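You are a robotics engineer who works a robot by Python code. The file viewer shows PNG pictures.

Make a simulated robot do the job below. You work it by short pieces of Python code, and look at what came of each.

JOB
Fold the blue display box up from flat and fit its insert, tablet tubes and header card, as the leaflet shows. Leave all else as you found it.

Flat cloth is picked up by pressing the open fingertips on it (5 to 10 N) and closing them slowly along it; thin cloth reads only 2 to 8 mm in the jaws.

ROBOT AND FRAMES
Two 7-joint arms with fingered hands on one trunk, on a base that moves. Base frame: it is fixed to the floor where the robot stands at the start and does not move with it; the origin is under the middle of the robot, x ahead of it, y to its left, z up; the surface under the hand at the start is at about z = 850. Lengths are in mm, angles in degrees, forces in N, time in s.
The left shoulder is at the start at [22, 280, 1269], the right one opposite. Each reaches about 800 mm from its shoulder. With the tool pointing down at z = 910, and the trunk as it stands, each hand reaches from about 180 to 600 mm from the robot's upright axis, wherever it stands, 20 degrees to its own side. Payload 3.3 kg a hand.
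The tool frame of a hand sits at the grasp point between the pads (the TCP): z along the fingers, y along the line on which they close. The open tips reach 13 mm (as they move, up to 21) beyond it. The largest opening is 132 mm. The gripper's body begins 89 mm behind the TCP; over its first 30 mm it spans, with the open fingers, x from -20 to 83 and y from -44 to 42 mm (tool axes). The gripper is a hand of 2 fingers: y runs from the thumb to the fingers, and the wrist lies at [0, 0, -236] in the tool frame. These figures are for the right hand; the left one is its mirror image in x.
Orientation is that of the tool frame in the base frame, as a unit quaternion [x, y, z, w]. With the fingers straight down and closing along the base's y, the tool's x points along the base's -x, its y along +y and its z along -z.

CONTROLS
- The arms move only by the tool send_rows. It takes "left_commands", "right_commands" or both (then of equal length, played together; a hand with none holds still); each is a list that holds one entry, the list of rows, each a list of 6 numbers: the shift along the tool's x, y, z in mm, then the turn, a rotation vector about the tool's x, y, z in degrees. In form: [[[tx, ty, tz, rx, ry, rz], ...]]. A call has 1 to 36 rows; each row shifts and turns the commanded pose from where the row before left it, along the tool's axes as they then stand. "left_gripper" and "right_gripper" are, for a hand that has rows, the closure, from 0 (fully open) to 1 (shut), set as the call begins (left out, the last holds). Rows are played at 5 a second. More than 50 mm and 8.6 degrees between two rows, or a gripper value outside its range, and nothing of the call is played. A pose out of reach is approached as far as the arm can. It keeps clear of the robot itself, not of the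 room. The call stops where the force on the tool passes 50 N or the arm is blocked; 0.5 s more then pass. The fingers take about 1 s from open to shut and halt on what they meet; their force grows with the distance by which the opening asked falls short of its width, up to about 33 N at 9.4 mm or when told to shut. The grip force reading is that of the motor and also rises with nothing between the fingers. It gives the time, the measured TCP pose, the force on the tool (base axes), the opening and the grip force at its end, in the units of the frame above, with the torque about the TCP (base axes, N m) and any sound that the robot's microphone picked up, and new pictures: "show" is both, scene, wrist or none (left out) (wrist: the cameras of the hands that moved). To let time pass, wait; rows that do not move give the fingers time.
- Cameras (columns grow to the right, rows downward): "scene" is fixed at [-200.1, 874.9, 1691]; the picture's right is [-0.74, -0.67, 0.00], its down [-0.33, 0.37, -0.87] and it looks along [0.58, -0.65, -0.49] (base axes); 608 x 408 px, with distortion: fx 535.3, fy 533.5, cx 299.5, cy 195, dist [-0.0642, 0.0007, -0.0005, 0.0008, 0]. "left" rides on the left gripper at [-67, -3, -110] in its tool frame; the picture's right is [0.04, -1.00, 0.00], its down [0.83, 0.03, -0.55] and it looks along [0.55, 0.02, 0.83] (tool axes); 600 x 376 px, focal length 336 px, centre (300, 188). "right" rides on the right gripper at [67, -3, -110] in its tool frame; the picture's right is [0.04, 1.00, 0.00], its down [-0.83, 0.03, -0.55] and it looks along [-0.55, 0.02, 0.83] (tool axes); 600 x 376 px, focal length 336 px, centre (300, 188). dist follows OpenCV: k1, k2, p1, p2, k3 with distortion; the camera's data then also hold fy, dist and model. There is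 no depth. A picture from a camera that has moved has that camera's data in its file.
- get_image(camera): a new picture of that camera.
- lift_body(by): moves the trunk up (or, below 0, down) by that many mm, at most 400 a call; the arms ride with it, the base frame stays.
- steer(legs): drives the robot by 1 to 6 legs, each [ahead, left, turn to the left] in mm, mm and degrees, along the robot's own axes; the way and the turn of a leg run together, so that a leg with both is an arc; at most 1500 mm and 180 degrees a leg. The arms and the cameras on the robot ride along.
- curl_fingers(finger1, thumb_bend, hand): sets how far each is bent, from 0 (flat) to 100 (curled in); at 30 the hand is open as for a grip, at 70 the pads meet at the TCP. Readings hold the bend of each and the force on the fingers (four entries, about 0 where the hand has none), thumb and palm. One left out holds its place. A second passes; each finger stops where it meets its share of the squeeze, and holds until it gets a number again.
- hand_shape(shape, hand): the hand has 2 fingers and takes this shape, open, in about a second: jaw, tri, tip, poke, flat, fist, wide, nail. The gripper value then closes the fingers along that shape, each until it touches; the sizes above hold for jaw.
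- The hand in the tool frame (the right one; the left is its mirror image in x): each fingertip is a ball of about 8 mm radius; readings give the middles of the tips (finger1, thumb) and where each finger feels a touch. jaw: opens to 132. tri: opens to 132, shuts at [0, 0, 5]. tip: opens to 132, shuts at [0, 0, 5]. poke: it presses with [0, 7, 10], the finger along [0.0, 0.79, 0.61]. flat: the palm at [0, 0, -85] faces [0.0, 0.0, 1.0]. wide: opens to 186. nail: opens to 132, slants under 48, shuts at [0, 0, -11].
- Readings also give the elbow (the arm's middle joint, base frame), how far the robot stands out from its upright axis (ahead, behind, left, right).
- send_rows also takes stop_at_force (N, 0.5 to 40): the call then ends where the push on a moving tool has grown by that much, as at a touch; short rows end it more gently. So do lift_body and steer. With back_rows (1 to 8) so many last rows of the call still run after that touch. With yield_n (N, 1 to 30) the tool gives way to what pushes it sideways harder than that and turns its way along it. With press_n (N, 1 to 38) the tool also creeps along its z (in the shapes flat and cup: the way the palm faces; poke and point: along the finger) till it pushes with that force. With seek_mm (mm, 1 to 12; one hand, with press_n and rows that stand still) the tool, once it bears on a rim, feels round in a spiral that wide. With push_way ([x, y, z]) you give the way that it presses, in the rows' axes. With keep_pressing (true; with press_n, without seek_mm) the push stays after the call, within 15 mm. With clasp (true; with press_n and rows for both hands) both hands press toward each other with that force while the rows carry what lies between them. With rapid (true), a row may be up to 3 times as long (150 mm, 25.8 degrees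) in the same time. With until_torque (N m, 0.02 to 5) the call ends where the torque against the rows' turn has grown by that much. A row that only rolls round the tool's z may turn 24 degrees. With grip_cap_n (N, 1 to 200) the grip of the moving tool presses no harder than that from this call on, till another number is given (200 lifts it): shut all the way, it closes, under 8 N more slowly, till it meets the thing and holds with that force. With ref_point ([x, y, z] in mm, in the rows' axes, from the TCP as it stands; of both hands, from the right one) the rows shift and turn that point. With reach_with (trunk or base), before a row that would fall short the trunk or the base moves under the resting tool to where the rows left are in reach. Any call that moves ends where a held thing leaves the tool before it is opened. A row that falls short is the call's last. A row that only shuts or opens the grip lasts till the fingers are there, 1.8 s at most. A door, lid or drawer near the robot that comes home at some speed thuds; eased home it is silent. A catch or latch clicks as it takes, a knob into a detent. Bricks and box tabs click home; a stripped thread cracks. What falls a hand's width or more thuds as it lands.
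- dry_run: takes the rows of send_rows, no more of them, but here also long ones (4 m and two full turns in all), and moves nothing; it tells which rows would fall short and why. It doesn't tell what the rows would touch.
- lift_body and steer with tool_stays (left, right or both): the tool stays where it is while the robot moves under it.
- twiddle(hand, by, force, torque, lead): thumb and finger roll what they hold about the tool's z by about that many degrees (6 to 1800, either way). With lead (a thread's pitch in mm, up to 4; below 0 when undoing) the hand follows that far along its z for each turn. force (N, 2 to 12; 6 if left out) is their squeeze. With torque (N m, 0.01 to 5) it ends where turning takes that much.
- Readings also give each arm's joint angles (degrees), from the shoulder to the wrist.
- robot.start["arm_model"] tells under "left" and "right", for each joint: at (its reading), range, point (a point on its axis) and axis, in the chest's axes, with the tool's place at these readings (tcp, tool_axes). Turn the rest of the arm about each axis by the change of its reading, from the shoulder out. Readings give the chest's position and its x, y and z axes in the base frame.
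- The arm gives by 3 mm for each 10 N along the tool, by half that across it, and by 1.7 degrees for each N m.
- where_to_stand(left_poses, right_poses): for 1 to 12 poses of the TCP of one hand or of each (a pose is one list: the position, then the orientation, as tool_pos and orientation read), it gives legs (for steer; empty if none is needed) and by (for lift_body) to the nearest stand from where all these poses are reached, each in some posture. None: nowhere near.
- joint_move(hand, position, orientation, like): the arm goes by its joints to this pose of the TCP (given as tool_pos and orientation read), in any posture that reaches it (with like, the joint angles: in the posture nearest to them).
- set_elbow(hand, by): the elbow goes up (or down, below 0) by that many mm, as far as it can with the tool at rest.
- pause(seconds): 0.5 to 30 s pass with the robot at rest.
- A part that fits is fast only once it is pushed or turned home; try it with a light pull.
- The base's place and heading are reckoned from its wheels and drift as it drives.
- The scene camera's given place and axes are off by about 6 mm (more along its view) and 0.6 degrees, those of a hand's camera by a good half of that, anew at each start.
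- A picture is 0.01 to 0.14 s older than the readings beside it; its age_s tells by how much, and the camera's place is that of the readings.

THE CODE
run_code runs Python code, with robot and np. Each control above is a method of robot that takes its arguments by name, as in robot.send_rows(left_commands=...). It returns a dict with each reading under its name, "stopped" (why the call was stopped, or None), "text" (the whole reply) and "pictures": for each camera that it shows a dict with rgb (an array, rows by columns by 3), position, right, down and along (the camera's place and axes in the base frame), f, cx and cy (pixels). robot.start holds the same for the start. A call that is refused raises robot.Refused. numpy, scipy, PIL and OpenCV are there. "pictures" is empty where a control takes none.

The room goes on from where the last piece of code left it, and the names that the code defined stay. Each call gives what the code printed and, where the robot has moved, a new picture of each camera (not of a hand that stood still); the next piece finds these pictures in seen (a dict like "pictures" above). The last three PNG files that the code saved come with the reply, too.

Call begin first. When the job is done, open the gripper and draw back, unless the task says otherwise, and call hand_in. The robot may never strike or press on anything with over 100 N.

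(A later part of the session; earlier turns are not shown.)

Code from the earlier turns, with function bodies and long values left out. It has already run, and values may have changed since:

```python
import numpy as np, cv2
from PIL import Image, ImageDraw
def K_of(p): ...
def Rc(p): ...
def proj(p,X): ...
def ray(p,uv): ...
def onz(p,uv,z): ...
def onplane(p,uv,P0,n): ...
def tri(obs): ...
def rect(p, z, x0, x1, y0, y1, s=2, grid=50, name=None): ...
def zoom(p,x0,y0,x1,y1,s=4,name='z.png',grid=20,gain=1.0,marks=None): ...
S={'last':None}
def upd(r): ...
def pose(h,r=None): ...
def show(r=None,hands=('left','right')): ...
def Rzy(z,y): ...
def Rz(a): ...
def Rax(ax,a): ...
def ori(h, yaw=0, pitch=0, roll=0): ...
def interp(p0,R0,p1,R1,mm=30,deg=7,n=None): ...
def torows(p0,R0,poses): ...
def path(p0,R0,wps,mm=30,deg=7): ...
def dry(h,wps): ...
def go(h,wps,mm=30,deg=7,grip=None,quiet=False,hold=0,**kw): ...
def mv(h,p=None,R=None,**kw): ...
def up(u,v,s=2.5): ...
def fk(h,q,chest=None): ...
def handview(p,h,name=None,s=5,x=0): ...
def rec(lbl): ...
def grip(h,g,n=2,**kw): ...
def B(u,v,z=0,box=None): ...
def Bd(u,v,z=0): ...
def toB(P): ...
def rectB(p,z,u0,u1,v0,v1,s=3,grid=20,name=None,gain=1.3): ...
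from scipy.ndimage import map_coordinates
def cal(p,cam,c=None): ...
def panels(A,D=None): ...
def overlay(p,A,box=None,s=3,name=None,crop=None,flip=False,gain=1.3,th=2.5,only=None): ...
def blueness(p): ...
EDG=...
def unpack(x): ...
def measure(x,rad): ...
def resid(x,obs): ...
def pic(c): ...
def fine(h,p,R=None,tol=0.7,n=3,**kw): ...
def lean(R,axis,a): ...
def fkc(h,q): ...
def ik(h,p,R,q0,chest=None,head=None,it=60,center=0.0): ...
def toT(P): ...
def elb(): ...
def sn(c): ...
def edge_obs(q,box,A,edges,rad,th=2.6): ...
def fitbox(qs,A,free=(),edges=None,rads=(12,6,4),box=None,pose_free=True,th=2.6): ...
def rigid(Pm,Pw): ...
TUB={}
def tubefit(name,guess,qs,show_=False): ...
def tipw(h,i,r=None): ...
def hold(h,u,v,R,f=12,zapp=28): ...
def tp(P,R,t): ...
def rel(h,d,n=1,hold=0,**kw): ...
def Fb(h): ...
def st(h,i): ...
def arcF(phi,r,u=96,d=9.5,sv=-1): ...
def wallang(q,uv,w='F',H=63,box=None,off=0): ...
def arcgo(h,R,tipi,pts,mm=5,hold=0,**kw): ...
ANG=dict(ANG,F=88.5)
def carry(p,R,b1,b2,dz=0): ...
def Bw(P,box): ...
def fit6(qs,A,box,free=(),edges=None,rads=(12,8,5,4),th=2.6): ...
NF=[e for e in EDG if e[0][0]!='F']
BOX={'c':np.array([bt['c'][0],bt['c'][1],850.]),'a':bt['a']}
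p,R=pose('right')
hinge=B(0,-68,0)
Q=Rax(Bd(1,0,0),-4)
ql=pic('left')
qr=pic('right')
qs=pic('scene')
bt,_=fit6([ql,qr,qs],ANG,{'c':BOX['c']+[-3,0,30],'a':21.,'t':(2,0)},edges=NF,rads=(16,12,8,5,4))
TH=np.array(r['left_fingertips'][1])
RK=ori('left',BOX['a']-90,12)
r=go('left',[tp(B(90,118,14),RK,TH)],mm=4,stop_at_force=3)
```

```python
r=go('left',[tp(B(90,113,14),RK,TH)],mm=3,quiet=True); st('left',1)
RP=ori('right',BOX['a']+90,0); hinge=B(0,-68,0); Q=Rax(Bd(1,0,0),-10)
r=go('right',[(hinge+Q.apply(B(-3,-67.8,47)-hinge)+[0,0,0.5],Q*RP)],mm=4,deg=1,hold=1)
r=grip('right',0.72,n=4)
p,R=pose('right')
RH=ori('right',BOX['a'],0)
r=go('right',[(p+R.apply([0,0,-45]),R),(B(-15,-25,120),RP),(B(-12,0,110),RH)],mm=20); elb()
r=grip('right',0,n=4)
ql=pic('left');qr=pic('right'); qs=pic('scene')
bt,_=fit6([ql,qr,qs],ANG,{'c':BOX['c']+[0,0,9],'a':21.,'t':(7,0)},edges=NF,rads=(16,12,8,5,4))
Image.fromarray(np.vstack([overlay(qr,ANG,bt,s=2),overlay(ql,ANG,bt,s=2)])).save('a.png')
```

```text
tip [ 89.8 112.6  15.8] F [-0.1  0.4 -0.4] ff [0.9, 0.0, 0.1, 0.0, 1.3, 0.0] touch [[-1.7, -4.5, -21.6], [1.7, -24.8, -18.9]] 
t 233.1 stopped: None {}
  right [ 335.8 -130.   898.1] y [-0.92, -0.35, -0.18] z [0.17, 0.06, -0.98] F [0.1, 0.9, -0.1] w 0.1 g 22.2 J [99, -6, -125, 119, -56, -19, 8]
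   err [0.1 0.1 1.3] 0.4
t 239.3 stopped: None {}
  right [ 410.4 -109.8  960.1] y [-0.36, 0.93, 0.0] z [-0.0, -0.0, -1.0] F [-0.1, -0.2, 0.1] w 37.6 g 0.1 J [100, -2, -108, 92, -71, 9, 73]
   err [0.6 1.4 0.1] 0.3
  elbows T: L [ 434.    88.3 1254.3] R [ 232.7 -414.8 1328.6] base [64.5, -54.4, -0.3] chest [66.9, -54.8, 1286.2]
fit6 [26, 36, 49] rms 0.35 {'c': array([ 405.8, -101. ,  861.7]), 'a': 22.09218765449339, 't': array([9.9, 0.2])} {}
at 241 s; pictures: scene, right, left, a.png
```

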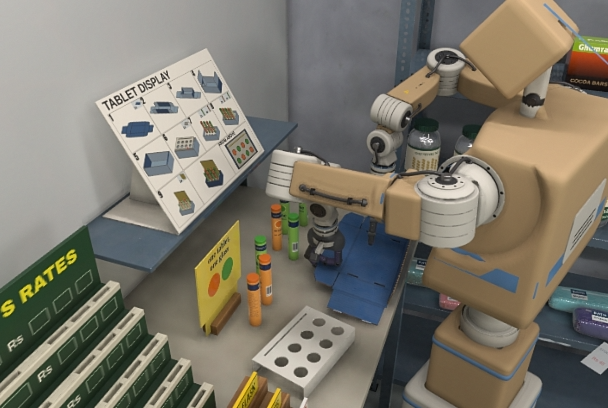

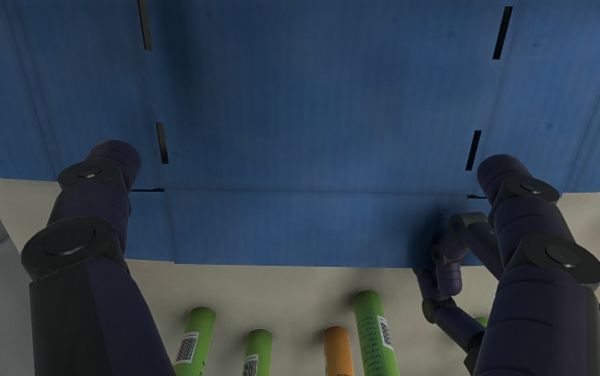

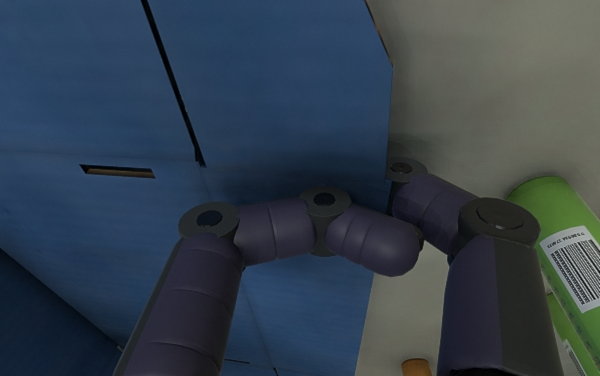

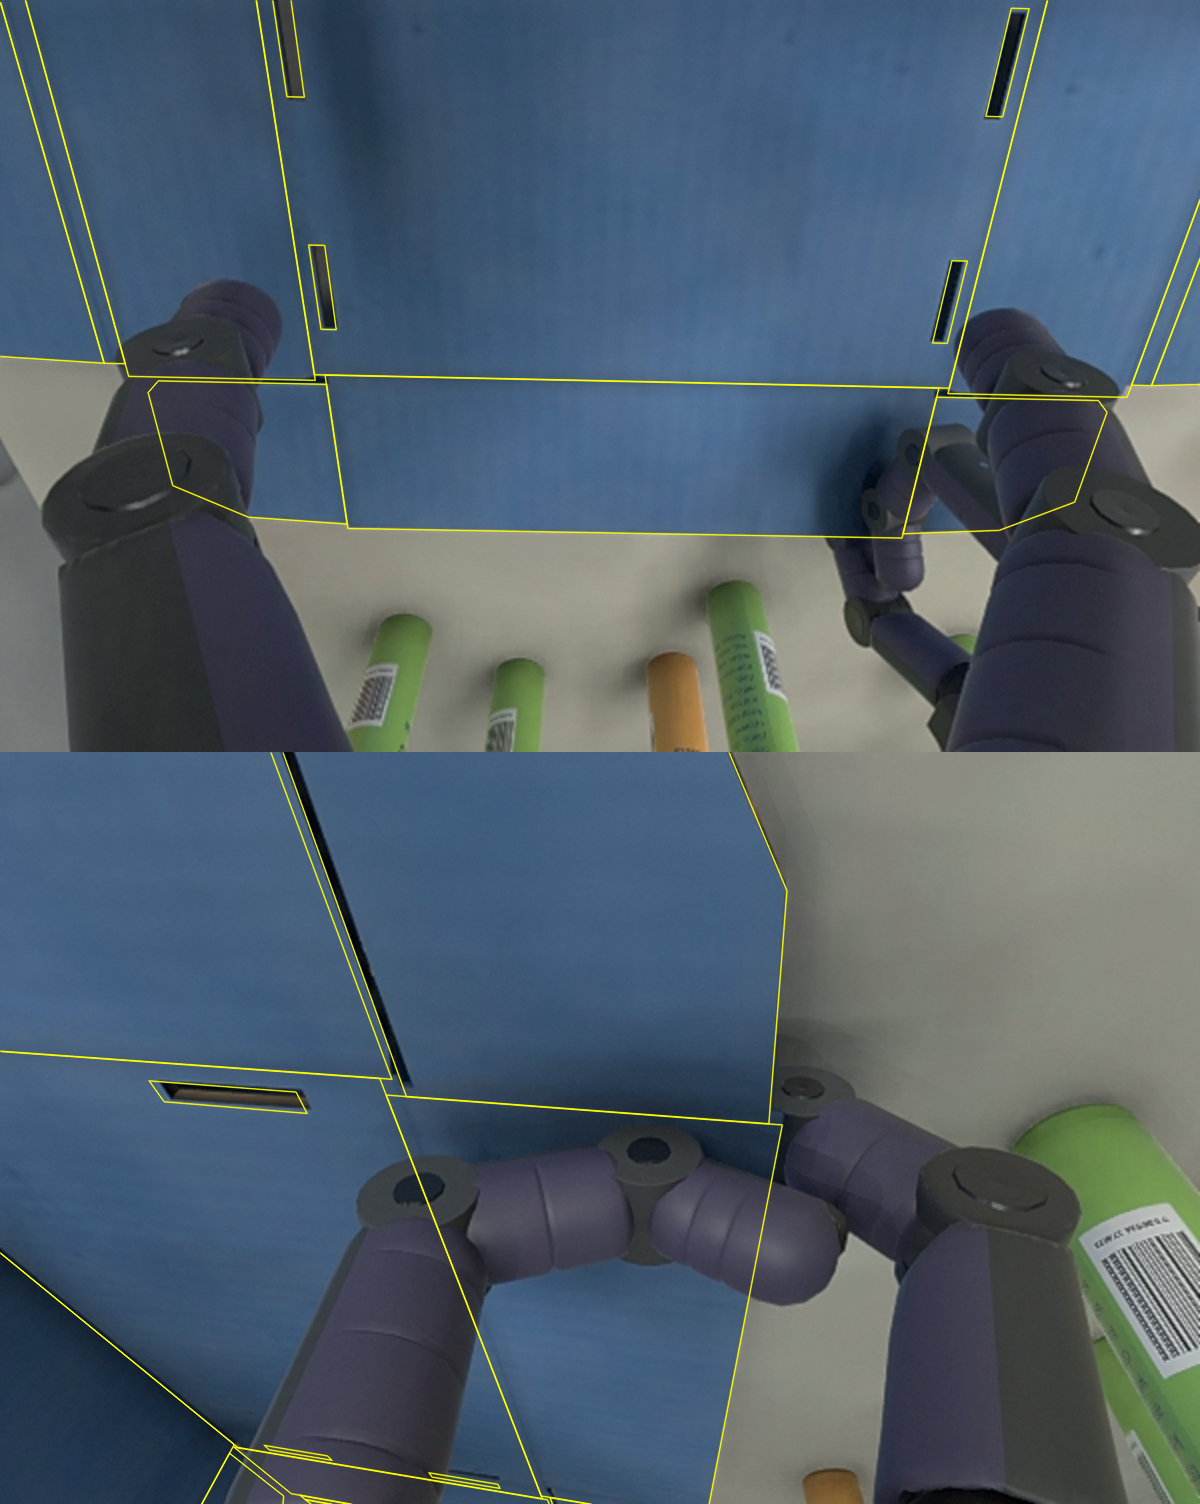

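```python
BOX={'c':np.array([406.6,-100.7,850.]),'a':22.1}
RH=ori('right',BOX['a'],0)
r=go('right',[(B(-8,-3,35),RH)],mm=15,quiet=True)
r=go('right',[(B(-8,-3,17),RH)],mm=2,stop_at_force=12)
r=upd(robot.send_rows(right_commands=[[[0]*6]*6],press_n=16,keep_pressing=True)); show(r); print(toB(pose('right')[0])); st('left',1)
ql=pic('left');qr=pic('right'); qs=pic('scene')
NE=[e for e in EDG if e[0][0] in 'LR']
b,A=fitbox([ql,qr,qs],dict(ANG,K=30),free=('K',),edges=NF,rads=(12,8,5,4))
Image.fromarray(np.vstack([overlay(qr,A,b,s=2),overlay(ql,A,b,s=2)])).save('a.png')
```

```text
t 245.6 stopped: stopped in row 9 (left hand): the held thing left the tool; the commanded pose is now the measured one {}
  right [ 406.4 -112.4  872.4] y [-0.37, 0.93, -0.0] z [0.0, 0.0, -1.0] F [-0.3, -0.9, 4.2] w 132.1 g 0.1 J [91, -4, -117, 87, -63, 2, 69]
   err [-0.4 -3.2  5.4] 0.1
t 247.2 stopped: None {}
  left [467.7  20.4 857.6] y [-0.93, -0.36, -0.0] z [0.08, -0.19, -0.98] F [1.9, 2.2, -5.2] w 20.5 g 2.5 J [87, 9, -115, 84, -52, -3, 6]
  right [ 406.1 -109.8  865.9] y [-0.38, 0.93, 0.0] z [0.0, 0.0, -1.0] F [-2.7, -1.7, 13.5] w 131.8 g 0.0 J [90, -4, -117, 86, -63, 1, 68]
[-8.2 -3.9 15.9]
tip [ 91.6 110.9  18.1] F [ 1.3  2.6 -5.2] ff [0.1, 0.0, 0.0, 0.0, 5.4, 0.1] touch [None, [0.9, -6.2, -15.7]] 
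fit [26, 2, 49] rms 0.59 [ 406.6 -103.8  850. ] 23.53 {'K': 25.6}
at 247 s; pictures: scene, right, a.png
```

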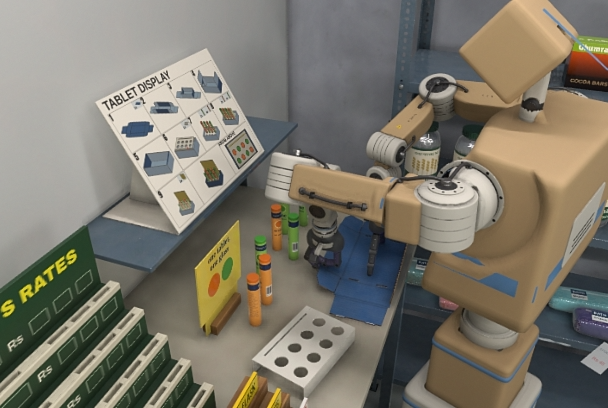

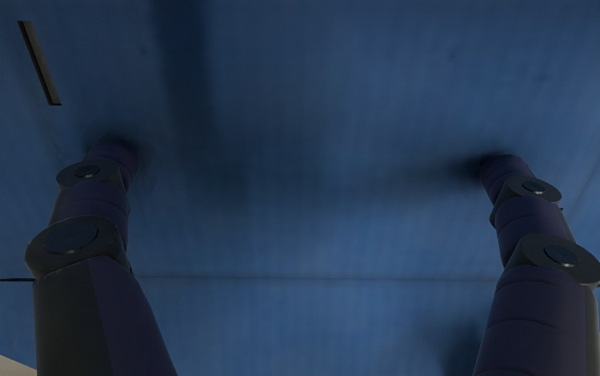

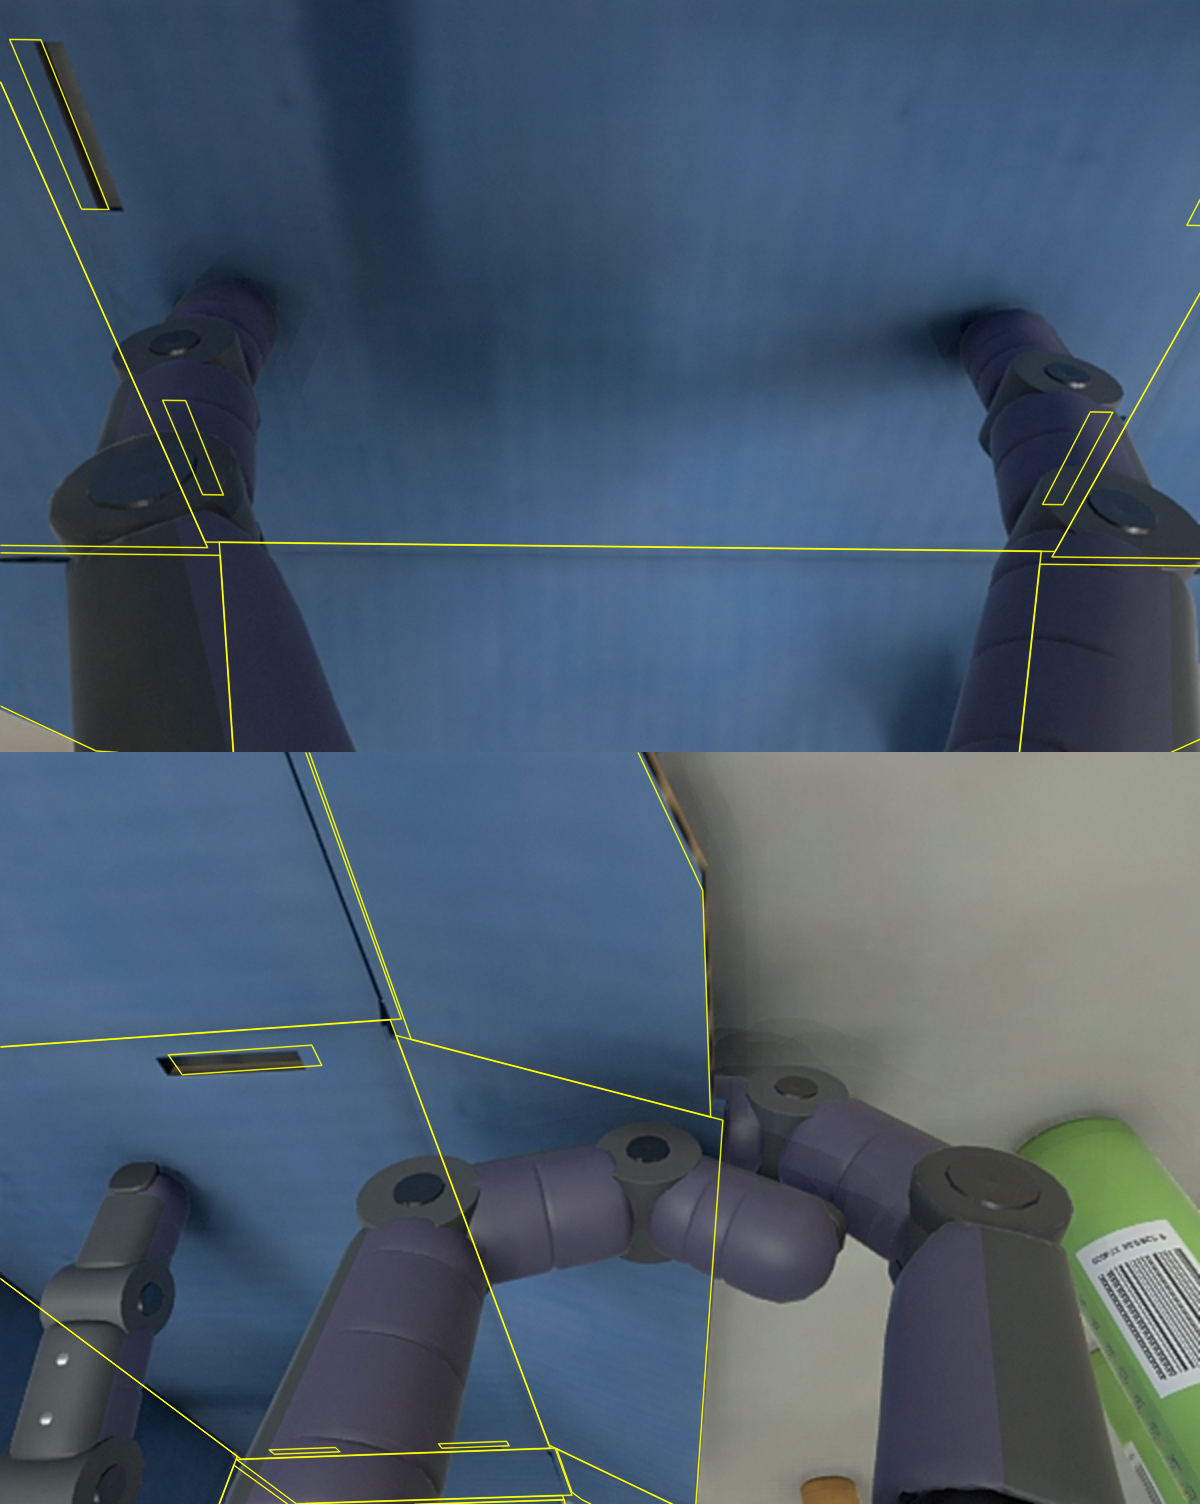

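```python
b0,e=rigid([(-102,-35.5),(102,35.5)],[onz(qr,(39,62.5),852.6),onz(ql,(116.5,155),852.6)]); print(b0,e); BOX=b0
print(S['last']['left_fingertips'])
def arcK(phi,r,u=88,d=9.5): return arcF(phi,r,u,d,sv=1)
RK=ori('left',BOX['a']-90,15)
for phi,rr in [(40,52),(55,52),(70,52),(85,52),(100,52),(112,52)]:
    r=arcgo('left',RK,1,[arcK(phi,rr)],mm=4,hold=1); print(phi,S['last']['left_fingertips'][1],end=' '); st('left',1)
    if np.linalg.norm(Fb('left'))>12: break
print(S['last']['right_force'])
```

```text
{'c': array([ 404.6, -103.2,  850. ]), 'a': 23.645885969484613} [2.1 2.1]
[[0.0, -20.5, -44.4], [-0.3, -8.7, -10.8]]
40 [-0.3, -8.7, -10.8] tip [ 88.9 112.3  26.9] F [ 1.6  1.9 -4.7] ff [0.0, 0.1, 0.0, 0.0, 5.7, 0.1] touch [None, [1.0, -4.2, -15.0]] 
55 [0.3, -10.0, -8.9] tip [ 86.6 103.6  36.3] F [ 2.9  1.5 -6. ] ff [2.0, 0.1, 0.1, 0.0, 7.0, 0.0] touch [[-1.9, -11.7, -25.7], [1.3, -5.0, -12.4]] 
70 [-0.6, -9.4, -11.0] tip [88.1 95.  48.5] F [ 0.8  4.1 -1.8] ff [0.8, 0.1, 0.0, 0.0, 4.3, 0.1] touch [[-2.4, -2.6, -22.3], [1.4, -3.0, -13.1]] stopped in row 5 (left hand): the held thing left the tool; the commanded pose is now the measured one
85 [-0.1, -8.4, -11.3] tip [86.7 80.6 52.6] F [ 1.   2.3 -2.2] ff [0.1, 0.0, 0.0, 0.1, 3.3, 0.0] touch [None, [0.5, -1.6, -12.7]] stopped in row 5 (left hand): the held thing left the tool; the commanded pose is now the measured one
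100 [-0.1, -9.4, -10.7] tip [88.7 68.4 55.1] F [-0.4  4.  -1.6] ff [0.0, 0.1, 0.0, 0.1, 3.8, 0.1] touch [None, [-2.7, -1.6, -8.7]] 
112 [-0.1, -9.4, -10.7] tip [89.1 55.7 53.5] F [ 1.   4.5 -0.1] ff [0.0, 0.0, 0.0, 0.0, 4.4, 0.0] touch [None, [-5.3, -2.1, -3.6]] 
[-2.9, -1.2, 16.0]
at 255 s; pictures: scene, left
```

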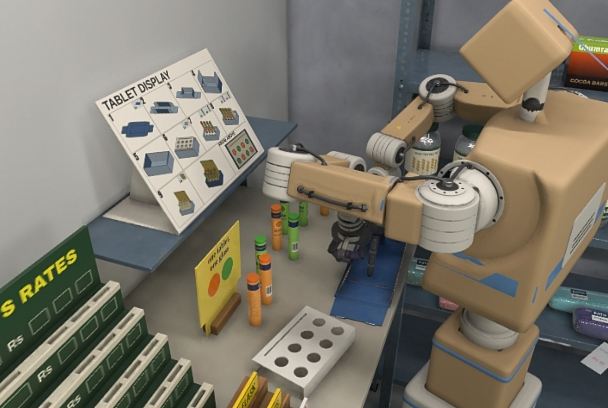

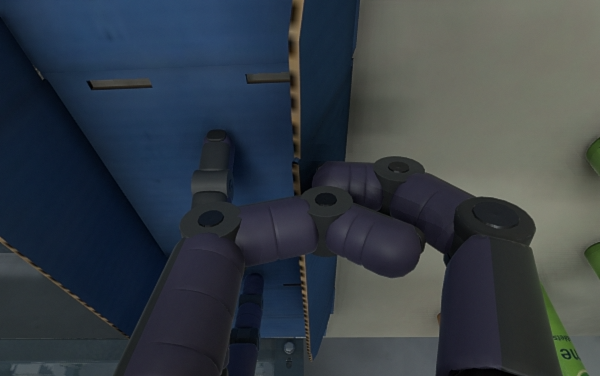

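```python
r=arcgo('left',RK,1,[arcK(122,50),arcK(131,50)],mm=4,hold=2); st('left',1)
qo=pic('left')
r=arcgo('left',RK,1,[arcK(a,50) for a in (118,105,90,72)],mm=5,hold=2); st('left',1)
ql=pic('left'); qr=pic('right')
Image.fromarray(np.vstack([zoom(qo,0,0,600,376,2,None,gain=1.4),zoom(ql,0,0,600,376,2,None,gain=1.4)])).save('a.png')
```

```text
tip [87.7 40.7 47.3] F [0.5 5.4 2. ] ff [0.0, 0.1, 0.1, 0.0, 5.3, 0.1] touch [None, [-4.9, -2.3, -4.0]] 
tip [88.8 86.3 52.5] F [ 4.1  3.8 21.2] ff [20.9, 0.0, 0.1, 0.1, 0.1, 0.0] touch [[-2.3, 7.4, -25.7], None]
at 260 s; pictures: scene, left, a.png
```

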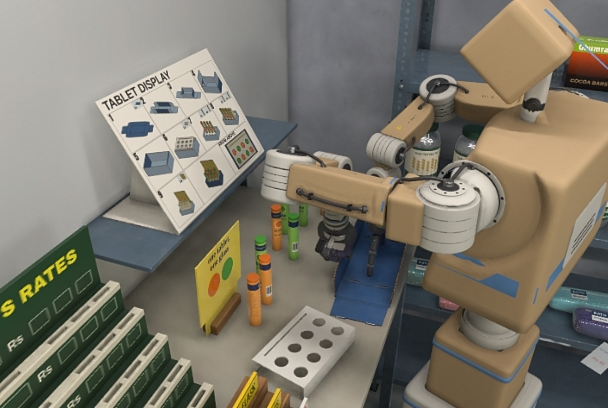

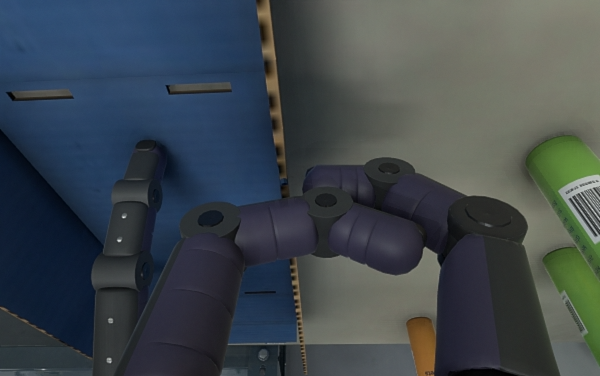

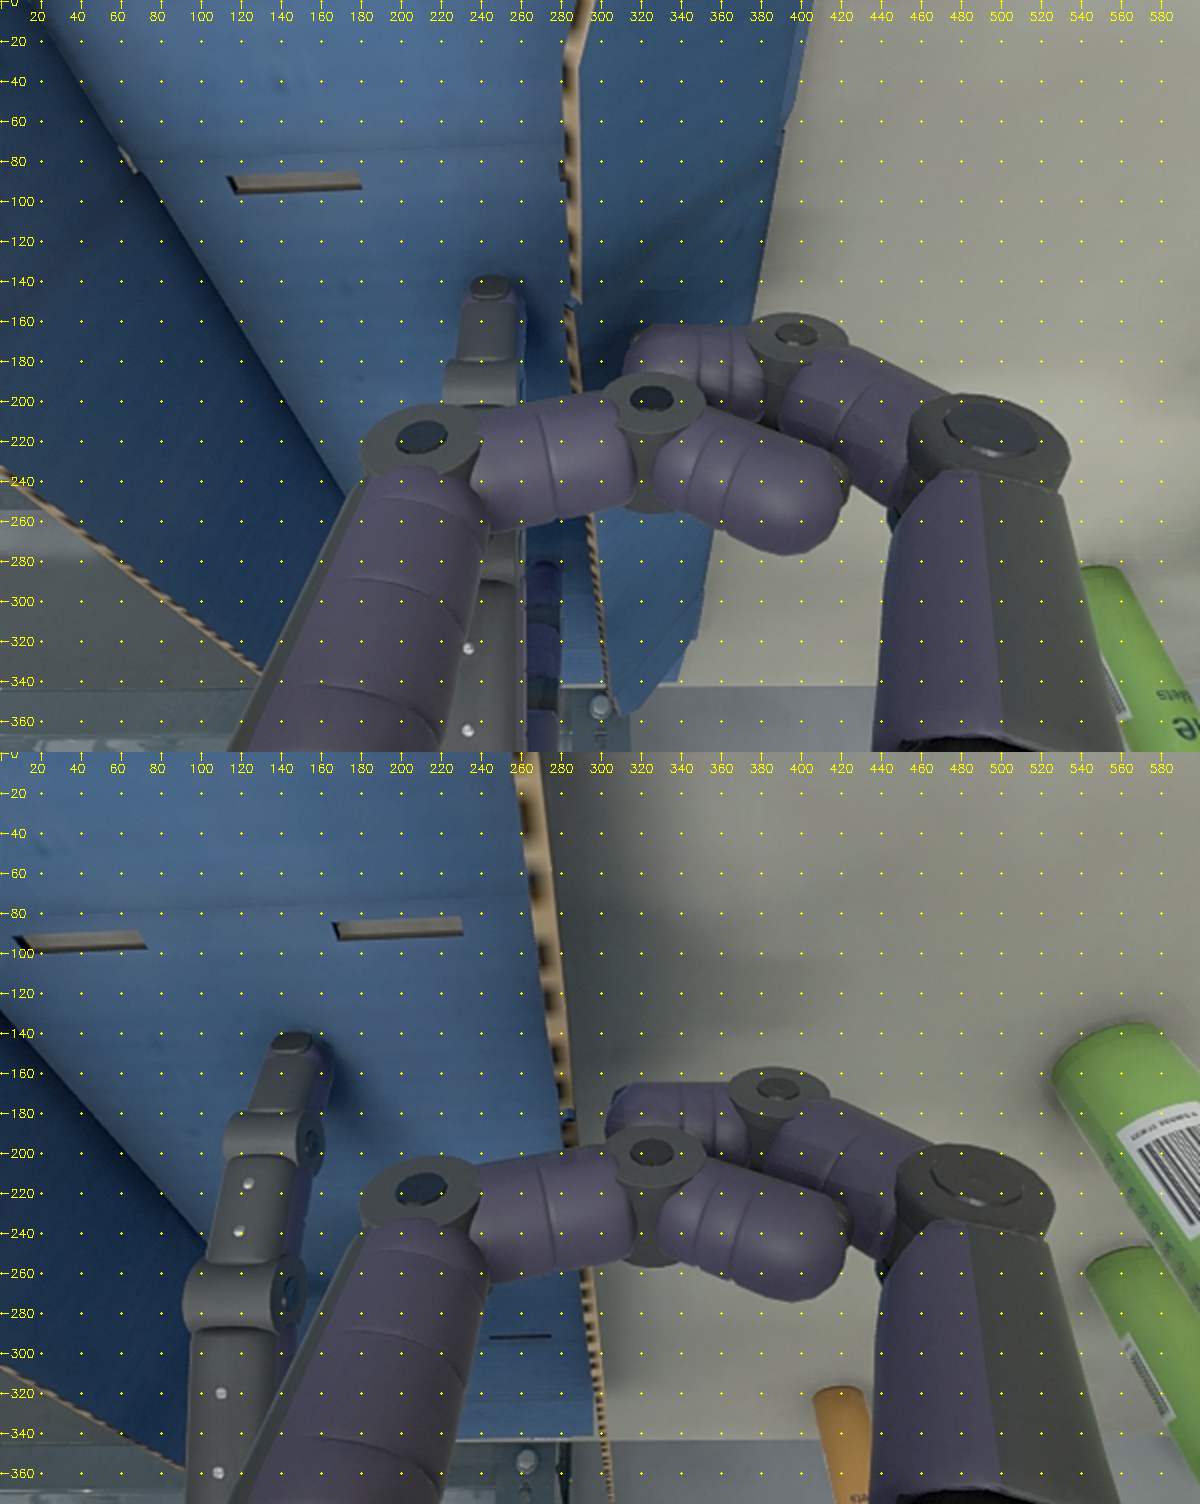

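```python
r=rel('left',[0,0,35],5,1); st('left',1)
r=go('left',[(B(150,30,130),ori('left',BOX['a']-90,10)),(B(150,0,130),ori('left',BOX['a']-90,10))],mm=20)
upd(robot.hand_shape(shape='wide',hand='left'))
RP=ori('right',BOX['a']+90,0)
r=go('right',[(B(-8,-3,120),RH),(B(-90,0,140),RP)]); elb()
ql=pic('left'); qr=pic('right'); qs=pic('scene')
A=dict(ANG,K=88)
b,_=fitbox([qr,ql,qs],A,edges=NE,rads=(8,5,4)); 
Image.fromarray(np.vstack([overlay(qr,A,b,s=2),overlay(ql,A,b,s=2)])).save('a.png')
```

```text
tip [88.8 82.2 81. ] F [-0.2 -0.1  0.4] ff [0.1, 0.0, 0.0, 0.0, 0.1, 0.1] touch None 
t 265.0 stopped: None {}
  left [344.3  34.7 978.4] y [-0.92, -0.4, 0.0] z [0.07, -0.15, -0.99] F [-0.5, -0.9, 0.0] w 19.7 g 0.1 J [101, 14, -102, 126, -70, -4, 45]
   err [-0.2  0.5 -1.6] 0.4
t 270.1 stopped: None {}
  right [ 441.1 -186.4  983.7] y [-0.92, -0.4, 0.0] z [0.0, -0.0, -1.0] F [0.8, -0.1, 0.2] w 131.8 g 0.0 J [114, 8, -124, 100, -56, 18, -23]
   err [ 0.4 -0.7 -6.3] 0.0
  elbows T: L [ 442.5  116.8 1328.1] R [ 202.7 -460.1 1391. ] base [64.5, -54.4, -0.3] chest [67.4, -54.4, 1284.6]
fit [19, 14, 19] rms 0.52 [ 403.1 -105.2  850. ] 23.42 {}
at 270 s; pictures: scene, right, left, a.png
```

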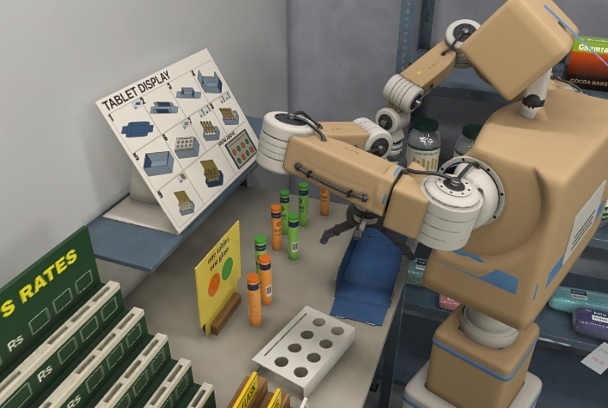

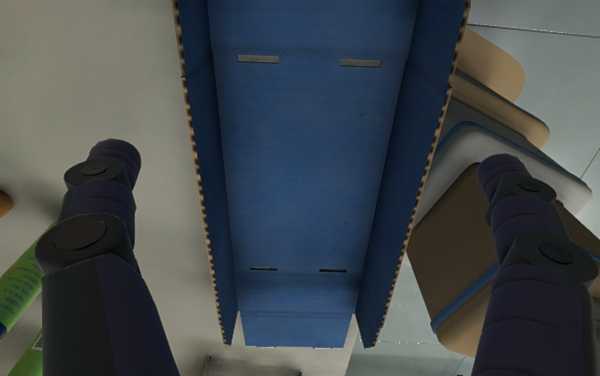

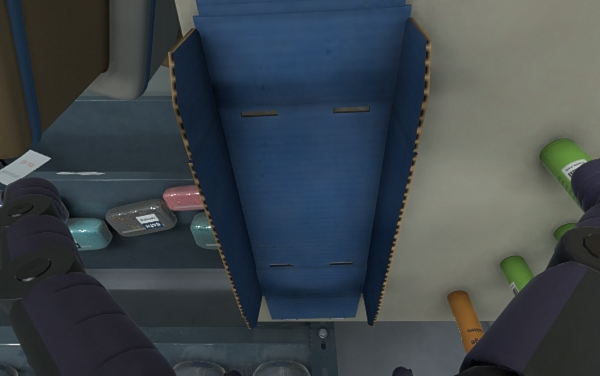

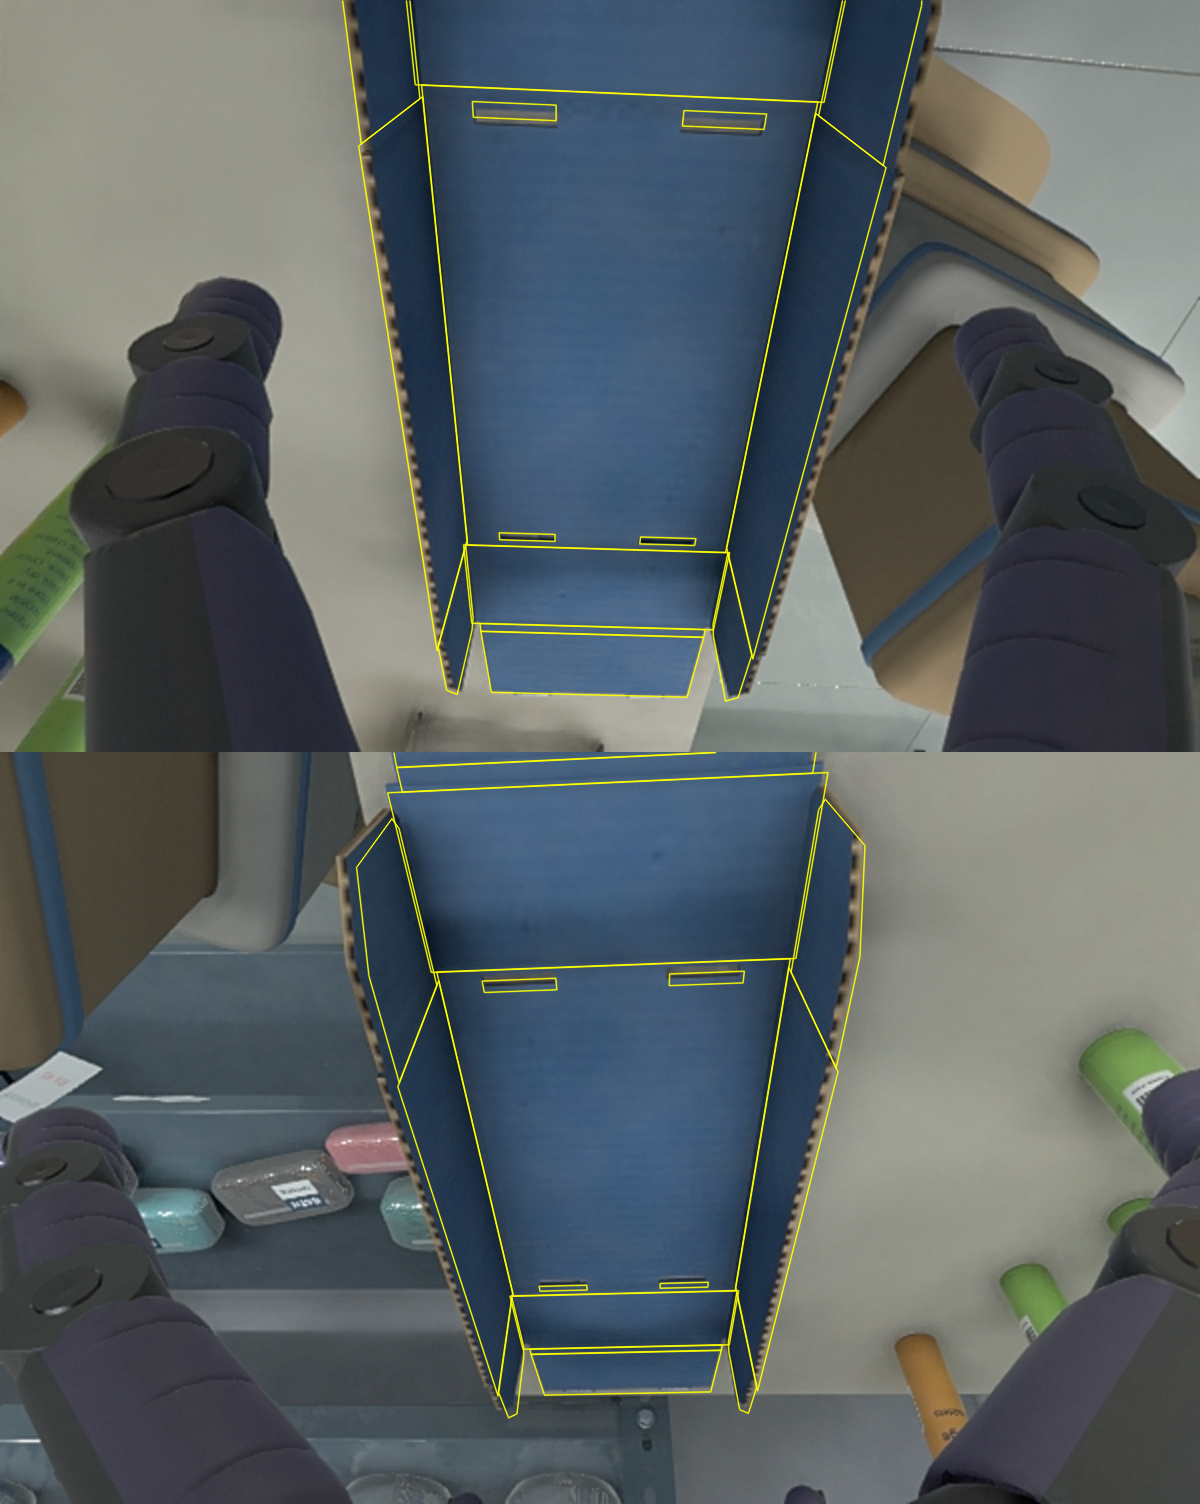

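```python
from scipy import ndimage as ndi
def slots(q,box,which=((1,1),(1,-1),(-1,1),(-1,-1)),win=12):
    out=[]; bl=blueness(q); h,w=bl.shape
    for su,sv in which:
        us=su*102+np.arange(-win,win,.25); vs=sv*35.5+np.arange(-14-win,14+win,.25); U,V=np.meshgrid(us,vs)
        uv=proj(q,Bw(np.stack([U,V,np.full_like(U,2.6)],-1),box))
        if not np.isfinite(uv).all(): continue
        ok=(uv[...,0]>0)&(uv[...,0]<w-1)&(uv[...,1]>0)&(uv[...,1]<h-1)
        im=map_coordinates(bl,[uv[...,1],uv[...,0]],order=1,mode='nearest'); bg=np.percentile(im[ok],65) if ok.any() else 0
        if bg<20: continue
        lab,n=ndi.label((im<bg*.55)&ok)
        for i in range(1,n+1):
            m=lab==i; du=np.ptp(U[m]); dv=np.ptp(V[m])
            if 25<dv<32 and 2<du<9 and ok[ndi.binary_dilation(m,iterations=2)].all():
                out.append(((su*102,sv*35.5),Bw([U[m].mean(),(V[m].min()+V[m].max())/2,2.6],box))); break
    return out
def locate(qs,box=None,which=((1,1),(1,-1),(-1,1),(-1,-1)),quiet=False):
    box=box or BOX
    for it in range(2):
        o=sum([slots(q,box,which) for q in qs],[])
        if len(o)<2: print('too few slots',len(o)); return box
        box,e=rigid([a for a,b in o],[b for a,b in o])
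    if not quiet: print('locate',len(o),box,e,'T',toT(box['c']))
    return box
BOX=locate([ql,qr],b)
for qq in (ql,qr):
    bb=locate([qq]); fitbox([qq],dict(ANG,F=85,K=90),free=('F','K'),edges=[('F',1,2),('K',1,2)],box=bb,pose_free=False,rads=(6,4,3))
```

```text
locate 7 {'c': array([ 402. , -103.2,  850. ]), 'a': 23.555139001313677} [1.1 0.6 3.4 2.2 2.1 0.5 0.5] T [ 335.8 -243.9  850. ]
locate 3 {'c': array([ 401.2, -102. ,  850. ]), 'a': 23.620573396770972} [1.  1.4 2. ] T [ 335.5 -242.5  850. ]
fit [52] rms 0.22 [ 401.2 -102.   850. ] 23.62 {'F': 86.6, 'K': 91.0}
locate 4 {'c': array([ 402.6, -104.1,  850. ]), 'a': 23.406374294474443} [1.1 1.1 1.2 1. ] T [ 336. -245.  850.]
fit [52] rms 0.27 [ 402.6 -104.1  850. ] 23.41 {'F': 85.6, 'K': 90.8}
at 270 s; pictures: none, as the robot has not moved
```

```python
ANG=dict(ANG,F=86,K=91)
def chk(h,p,R,ch=None,hd=None,lab=''):
    q,e,m,P=ik(h,p,R,S['last'][h+'_joint angles'],ch,hd,center=.3); print(lab,h,np.round(q).astype(int),'err',round(e,1),'m',round(m),'elbowT',toT(P[3]).round(),'wristT',toT(P[4]).round())
a=BOX['a']
for ch,hd in [(None,None),((45,-20,1285),0),((67,-54,1285),-10),((60,-30,1285),-8)]:
    print(ch,hd)
    chk('right',B(-155,0,45),ori('right',a+90,0),ch,hd,'earR ')
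    chk('right',B(-80,0,45),ori('right',a+90,0),ch,hd,'earR2')
    chk('right',B(-190,0,15),ori('right',a,0),ch,hd,'endR ')
    chk('right',B(-100,0,30),ori('right',a,0),ch,hd,'rollR')
    chk('right',B(-30,0,15),ori('right',a+90,0),ch,hd,'holdR')
    chk('left',B(30,0,15),ori('left',a-90,10),ch,hd,'holdL')
    chk('left',B(155,0,45),ori('left',a-90,0),ch,hd,'earL ')
    chk('left',B(200,0,15),ori('left',a,0),ch,hd,'endL ')
```

```text
None None
earR  right [  95   17 -120   89  -61    5  -42] err 0.0 m 23 elbowT [ 197. -505. 1294.] wristT [ 336. -395. 1202.]
earR2 right [  95    7 -119   91  -61    4  -30] err 0.0 m 23 elbowT [ 222. -458. 1295.] wristT [ 334. -321. 1202.]
endR  right [  89   20 -119   81  -61    3   39] err 0.0 m 23 elbowT [ 186. -519. 1266.] wristT [ 340. -431. 1172.]
rollR right [  92    9 -119   88  -61    3   56] err 0.0 m 23 elbowT [ 216. -471. 1281.] wristT [ 336. -342. 1187.]
holdR right [  89   -1 -118   85  -62    1  -27] err 0.0 m 22 elbowT [ 235. -419. 1264.] wristT [ 336. -273. 1172.]
holdL left [  83   -8 -111   84  -60   -9   24] err 0.0 m 15 elbowT [ 397.   14. 1239.] wristT [ 343. -165. 1167.]
earL  left [  96    2 -119  111  -61   -5   40] err 0.0 m 23 elbowT [ 425.   57. 1300.] wristT [ 335.  -93. 1202.]
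endL  left [  90    9 -121  116  -62  -14  127] err 0.0 m 22 elbowT [ 438.   93. 1267.] wristT [ 343.  -54. 1170.]
(45, -20, 1285) 0
earR  right [  94   20 -120   83  -62    7  -50] err 0.0 m 22 elbowT [ 178. -479. 1291.] wristT [ 335. -392. 1202.]
earR2 right [  94   11 -120   88  -61    5  -37] err 0.0 m 23 elbowT [ 203. -441. 1294.] wristT [ 333. -320. 1202.]
endR  right [  88   23 -118   74  -61    6   30] err 0.0 m 23 elbowT [ 171. -487. 1263.] wristT [ 338. -428. 1172.]
rollR right [  91   14 -119   85  -61    4   48] err 0.0 m 23 elbowT [ 197. -451. 1280.] wristT [ 335. -341. 1187.]
holdR right [  89    4 -119   84  -61    2  -33] err 0.0 m 23 elbowT [ 218. -406. 1266.] wristT [ 335. -273. 1172.]
holdL left [  80  -15 -109   68  -62   -6   16] err 0.0 m 8 elbowT [ 364.   26. 1231.] wristT [ 340. -163. 1167.]
earL  left [  94   -4 -118  100  -61    0   36] err 0.0 m 19 elbowT [ 404.   71. 1297.] wristT [ 330.  -89. 1202.]
endL  left [  89    4 -119  106  -62   -9  124] err 0.0 m 22 elbowT [ 420.  105. 1267.] wristT [ 338.  -50. 1171.]
(67, -54, 1285) -10
earR  right [  92    1 -120   70  -62   12  -53] err 0.0 m 22 elbowT [ 166. -461. 1284.] wristT [ 331. -387. 1200.]
earR2 right [  92   -7 -119   74  -63   10  -41] err 0.0 m 16 elbowT [ 183. -423. 1285.] wristT [ 329. -316. 1201.]
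endR  right [  87    3 -119   60  -62   11   27] err 0.0 m 22 elbowT [ 160. -468. 1255.] wristT [ 336. -422. 1171.]
rollR right [  90   -5 -119   71  -63    9   44] err 0.0 m 18 elbowT [ 178. -433. 1271.] wristT [ 331. -336. 1186.]
holdR right [  86  -14 -117   67  -65    6  -40] err 0.0 m 9 elbowT [ 191. -387. 1253.] wristT [ 331. -269. 1172.]
holdL left [  84    2 -113   96  -59  -14   36] err 0.0 m 25 elbowT [ 439.  -12. 1248.] wristT [ 347. -170. 1167.]
earL  left [  95   10 -121  121  -61  -10   51] err 0.0 m 23 elbowT [ 462.   23. 1301.] wristT [ 339.  -99. 1201.]
endL  left [  88   17 -123  126  -63  -20  138] err 0.0 m 18 elbowT [ 476.   57. 1262.] wristT [ 346.  -62. 1168.]
(60, -30, 1285) -8
earR  right [  93    8 -120   73  -62   11  -54] err 0.0 m 22 elbowT [ 166. -459. 1286.] wristT [ 333. -388. 1201.]
earR2 right [  93    0 -119   78  -62    9  -42] err 0.0 m 22 elbowT [ 185. -424. 1289.] wristT [ 330. -317. 1201.]
endR  right [  87    9 -119   63  -62   10   26] err 0.0 m 22 elbowT [ 161. -464. 1257.] wristT [ 336. -422. 1171.]
rollR right [  90    2 -119   75  -62    8   43] err 0.0 m 22 elbowT [ 181. -433. 1275.] wristT [ 332. -337. 1186.]
holdR right [  87   -7 -118   73  -63    5  -39] err 0.0 m 16 elbowT [ 197. -390. 1259.] wristT [ 332. -270. 1172.]
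holdL left [  83   -4 -112   86  -60  -11   31] err 0.0 m 19 elbowT [ 420.    2. 1243.] wristT [ 344. -167. 1167.]
earL  left [  95    4 -120  114  -61   -6   48] err 0.0 m 23 elbowT [ 448.   38. 1301.] wristT [ 336.  -95. 1202.]
endL  left [  88   11 -121  119  -63  -16  136] err 0.0 m 21 elbowT [ 464.   70. 1265.] wristT [ 343.  -58. 1169.]
at 270 s; pictures: none, as the robot has not moved
```

```python
r=upd(robot.steer(legs=[[-10,24,-8]],tool_stays='both')); show(r); elb(); print(r['stands out'])
ql=pic('left'); qr=pic('right')
BOX=locate([ql,qr]); locate([ql]); locate([qr])
```

```text
t 271.9 stopped: None {}
  left [344.   36.  979.7] y [-0.92, -0.4, 0.0] z [0.07, -0.15, -0.99] F [1.2, 0.2, 0.8] w 185.6 g 0.0 J [101, 16, -102, 130, -71, -6, 55]
  right [ 440.9 -184.4  983.8] y [-0.92, -0.4, 0.0] z [-0.0, -0.0, -1.0] F [-0.7, -0.5, 0.8] w 131.8 g 0.1 J [113, 0, -126, 88, -55, 24, -33]
  elbows T: L [ 466.8   90.8 1328.9] R [ 168.4 -419.1 1380.2] base [49.6, -30.5, -7.8] chest [58.5, -30.6, 1283.6]
[484.0, 309.0, 400.0, 344.0]
locate 7 {'c': array([ 402.6, -102.1,  850. ]), 'a': 23.747165333247164} [0.3 1.4 1.6 1.6 1.  1.3 0.6] T [ 336.8 -243.2  850. ]
locate 3 {'c': array([ 403.3, -101.6,  850. ]), 'a': 23.88008203885851} [0.6 0.9 1.1] T [ 337.6 -242.9  850. ]
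locate 4 {'c': array([ 402.2, -102.6,  850. ]), 'a': 23.795472819923845} [1.1 0.9 1.  0.9] T [ 336.2 -243.4  850. ]
at 272 s; pictures: scene
```

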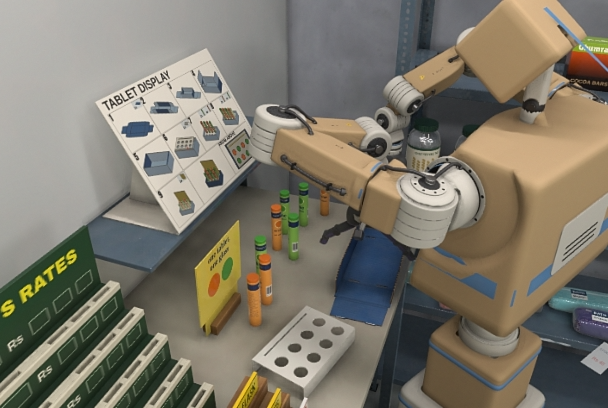

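```python
a=BOX['a']; RH=ori('right',a,0)
upd(robot.hand_shape(shape='jaw',hand='left'))
r=go('right',[(B(-55,10,115),RH)],grip=0.5,quiet=True)
hold('right',-55,10,RH,f=16)
RS=lean(ori('left',a,0),Bd(0,1,0),-12)
grip('left',0.95,n=4); print(S['last']['left_fingertips'])
TC=np.array([0,0,5.])
dry('left',[tp(B(70,-90,110),RS,TC),tp(B(70,-88,52),RS,TC),tp(B(70,-41,47),RS,TC)])
```

```text
t 280.1 stopped: None {}
  right [ 435.3 -145.7  866.7] y [-0.4, 0.92, 0.01] z [0.0, 0.01, -1.0] F [-1.4, -0.2, 18.1] w 66.4 g 0.1 J [87, -5, -117, 70, -64, 6, 45]
   at [-53.   12.4  16.7]
  elbows T: L [ 466.8   95.8 1331.9] R [ 192.9 -399.4 1258.8] base [49.6, -30.6, -7.7] chest [56.1, -29.8, 1287.6]
[[0.0, 11.7, 4.5], [-0.5, -12.1, 5.1]]
every row is in reach
left fingertips at the last pose, as now bent (base frame): [[342.0, -65.0, 899.0], [333.0, -44.0, 894.0]]
at 283 s; pictures: scene, right, left
```

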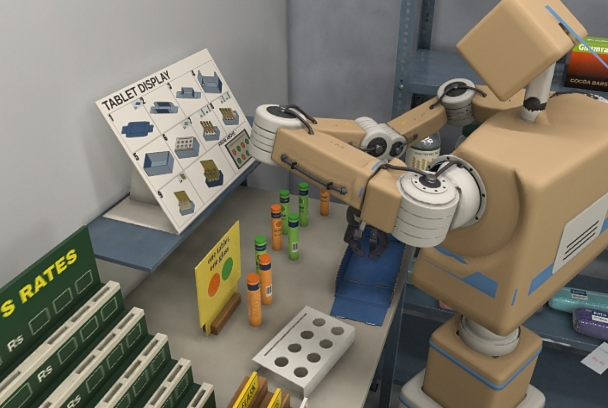

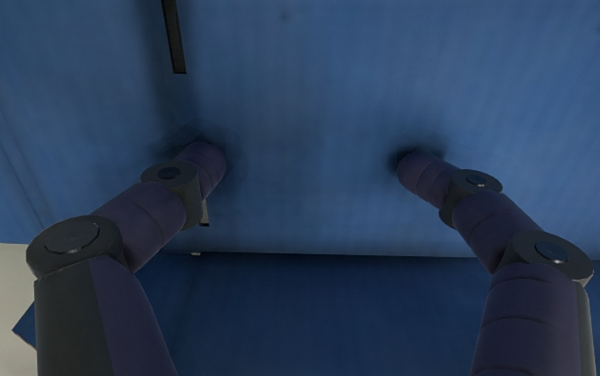

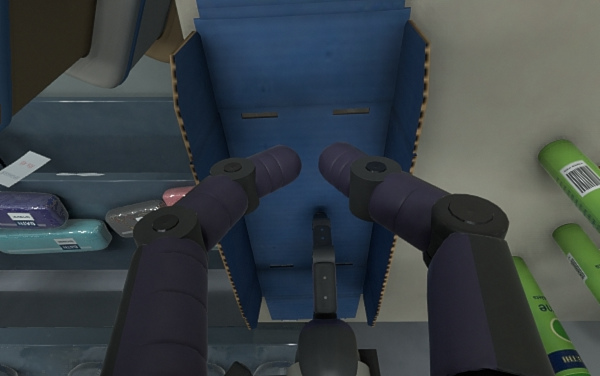

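```python
r=go('left',[tp(B(90,-90,115),RS,TC),tp(B(70,-90,54),RS,TC)],mm=20,quiet=True); print(r['stopped'])
print(fine('left',*tp(B(70,-86,53),RS,TC)))
r=go('left',[tp(B(70,-60,54),RS,TC),tp(B(70,-48,52),RS,TC)],mm=4,stop_at_force=10,quiet=True); st('left',1)
print(fine('left',*tp(B(70,-40,49),RS,TC),mm=3,stop_at_force=10,tol=1.0)); st('left',1); st('left',0)
qo=pic('right')
r=go('left',[tp(B(70,-60,55),RS,TC),tp(B(70,-88,55),RS,TC)],mm=6,quiet=True)
RE=ori('left',a-90,0)
r=go('left',[tp(B(90,-88,110),RS,TC),(B(165,0,115),RE)],mm=25,quiet=True)
upd(robot.hand_shape(shape='wide',hand='left'))
ql=pic('left'); BOX=locate([ql])
b,A=fitbox([ql],ANG,free=('F','K'),edges=[('F',1,2),('K',1,2)],pose_free=False,rads=(8,4,3))
```

```text
None
[-1.7  1.   1.2]
tip [ 83.1 -49.1  49. ] F [ 0.4 -4.4  0.1] ff [0.0, 0.0, 0.1, 0.0, 4.0, 0.1] touch [None, [5.4, -12.9, 15.1]] 
[-1.2  0.  -0.2]
tip [ 82.5 -41.2  46.6] F [-1.5 -2.2  3.2] ff [0.0, 0.0, 0.0, 0.0, 3.7, 0.1] touch [None, [5.1, -12.5, 14.0]] 
tip [ 59.1 -41.1  51.8] F [-1.5 -2.2  3.2] ff [0.0, 0.0, 0.0, 0.0, 3.7, 0.1] touch [None, [5.1, -12.5, 14.0]] 
locate 3 {'c': array([404. , -98.8, 850. ]), 'a': 23.5636743408001} [1.3 1.2 2.1] T [ 339.3 -240.6  850. ]
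fit [25] rms 0.2 [404.  -98.8 850. ] 23.56 {'F': 86.0, 'K': 91.6}
at 303 s; pictures: scene, left
```

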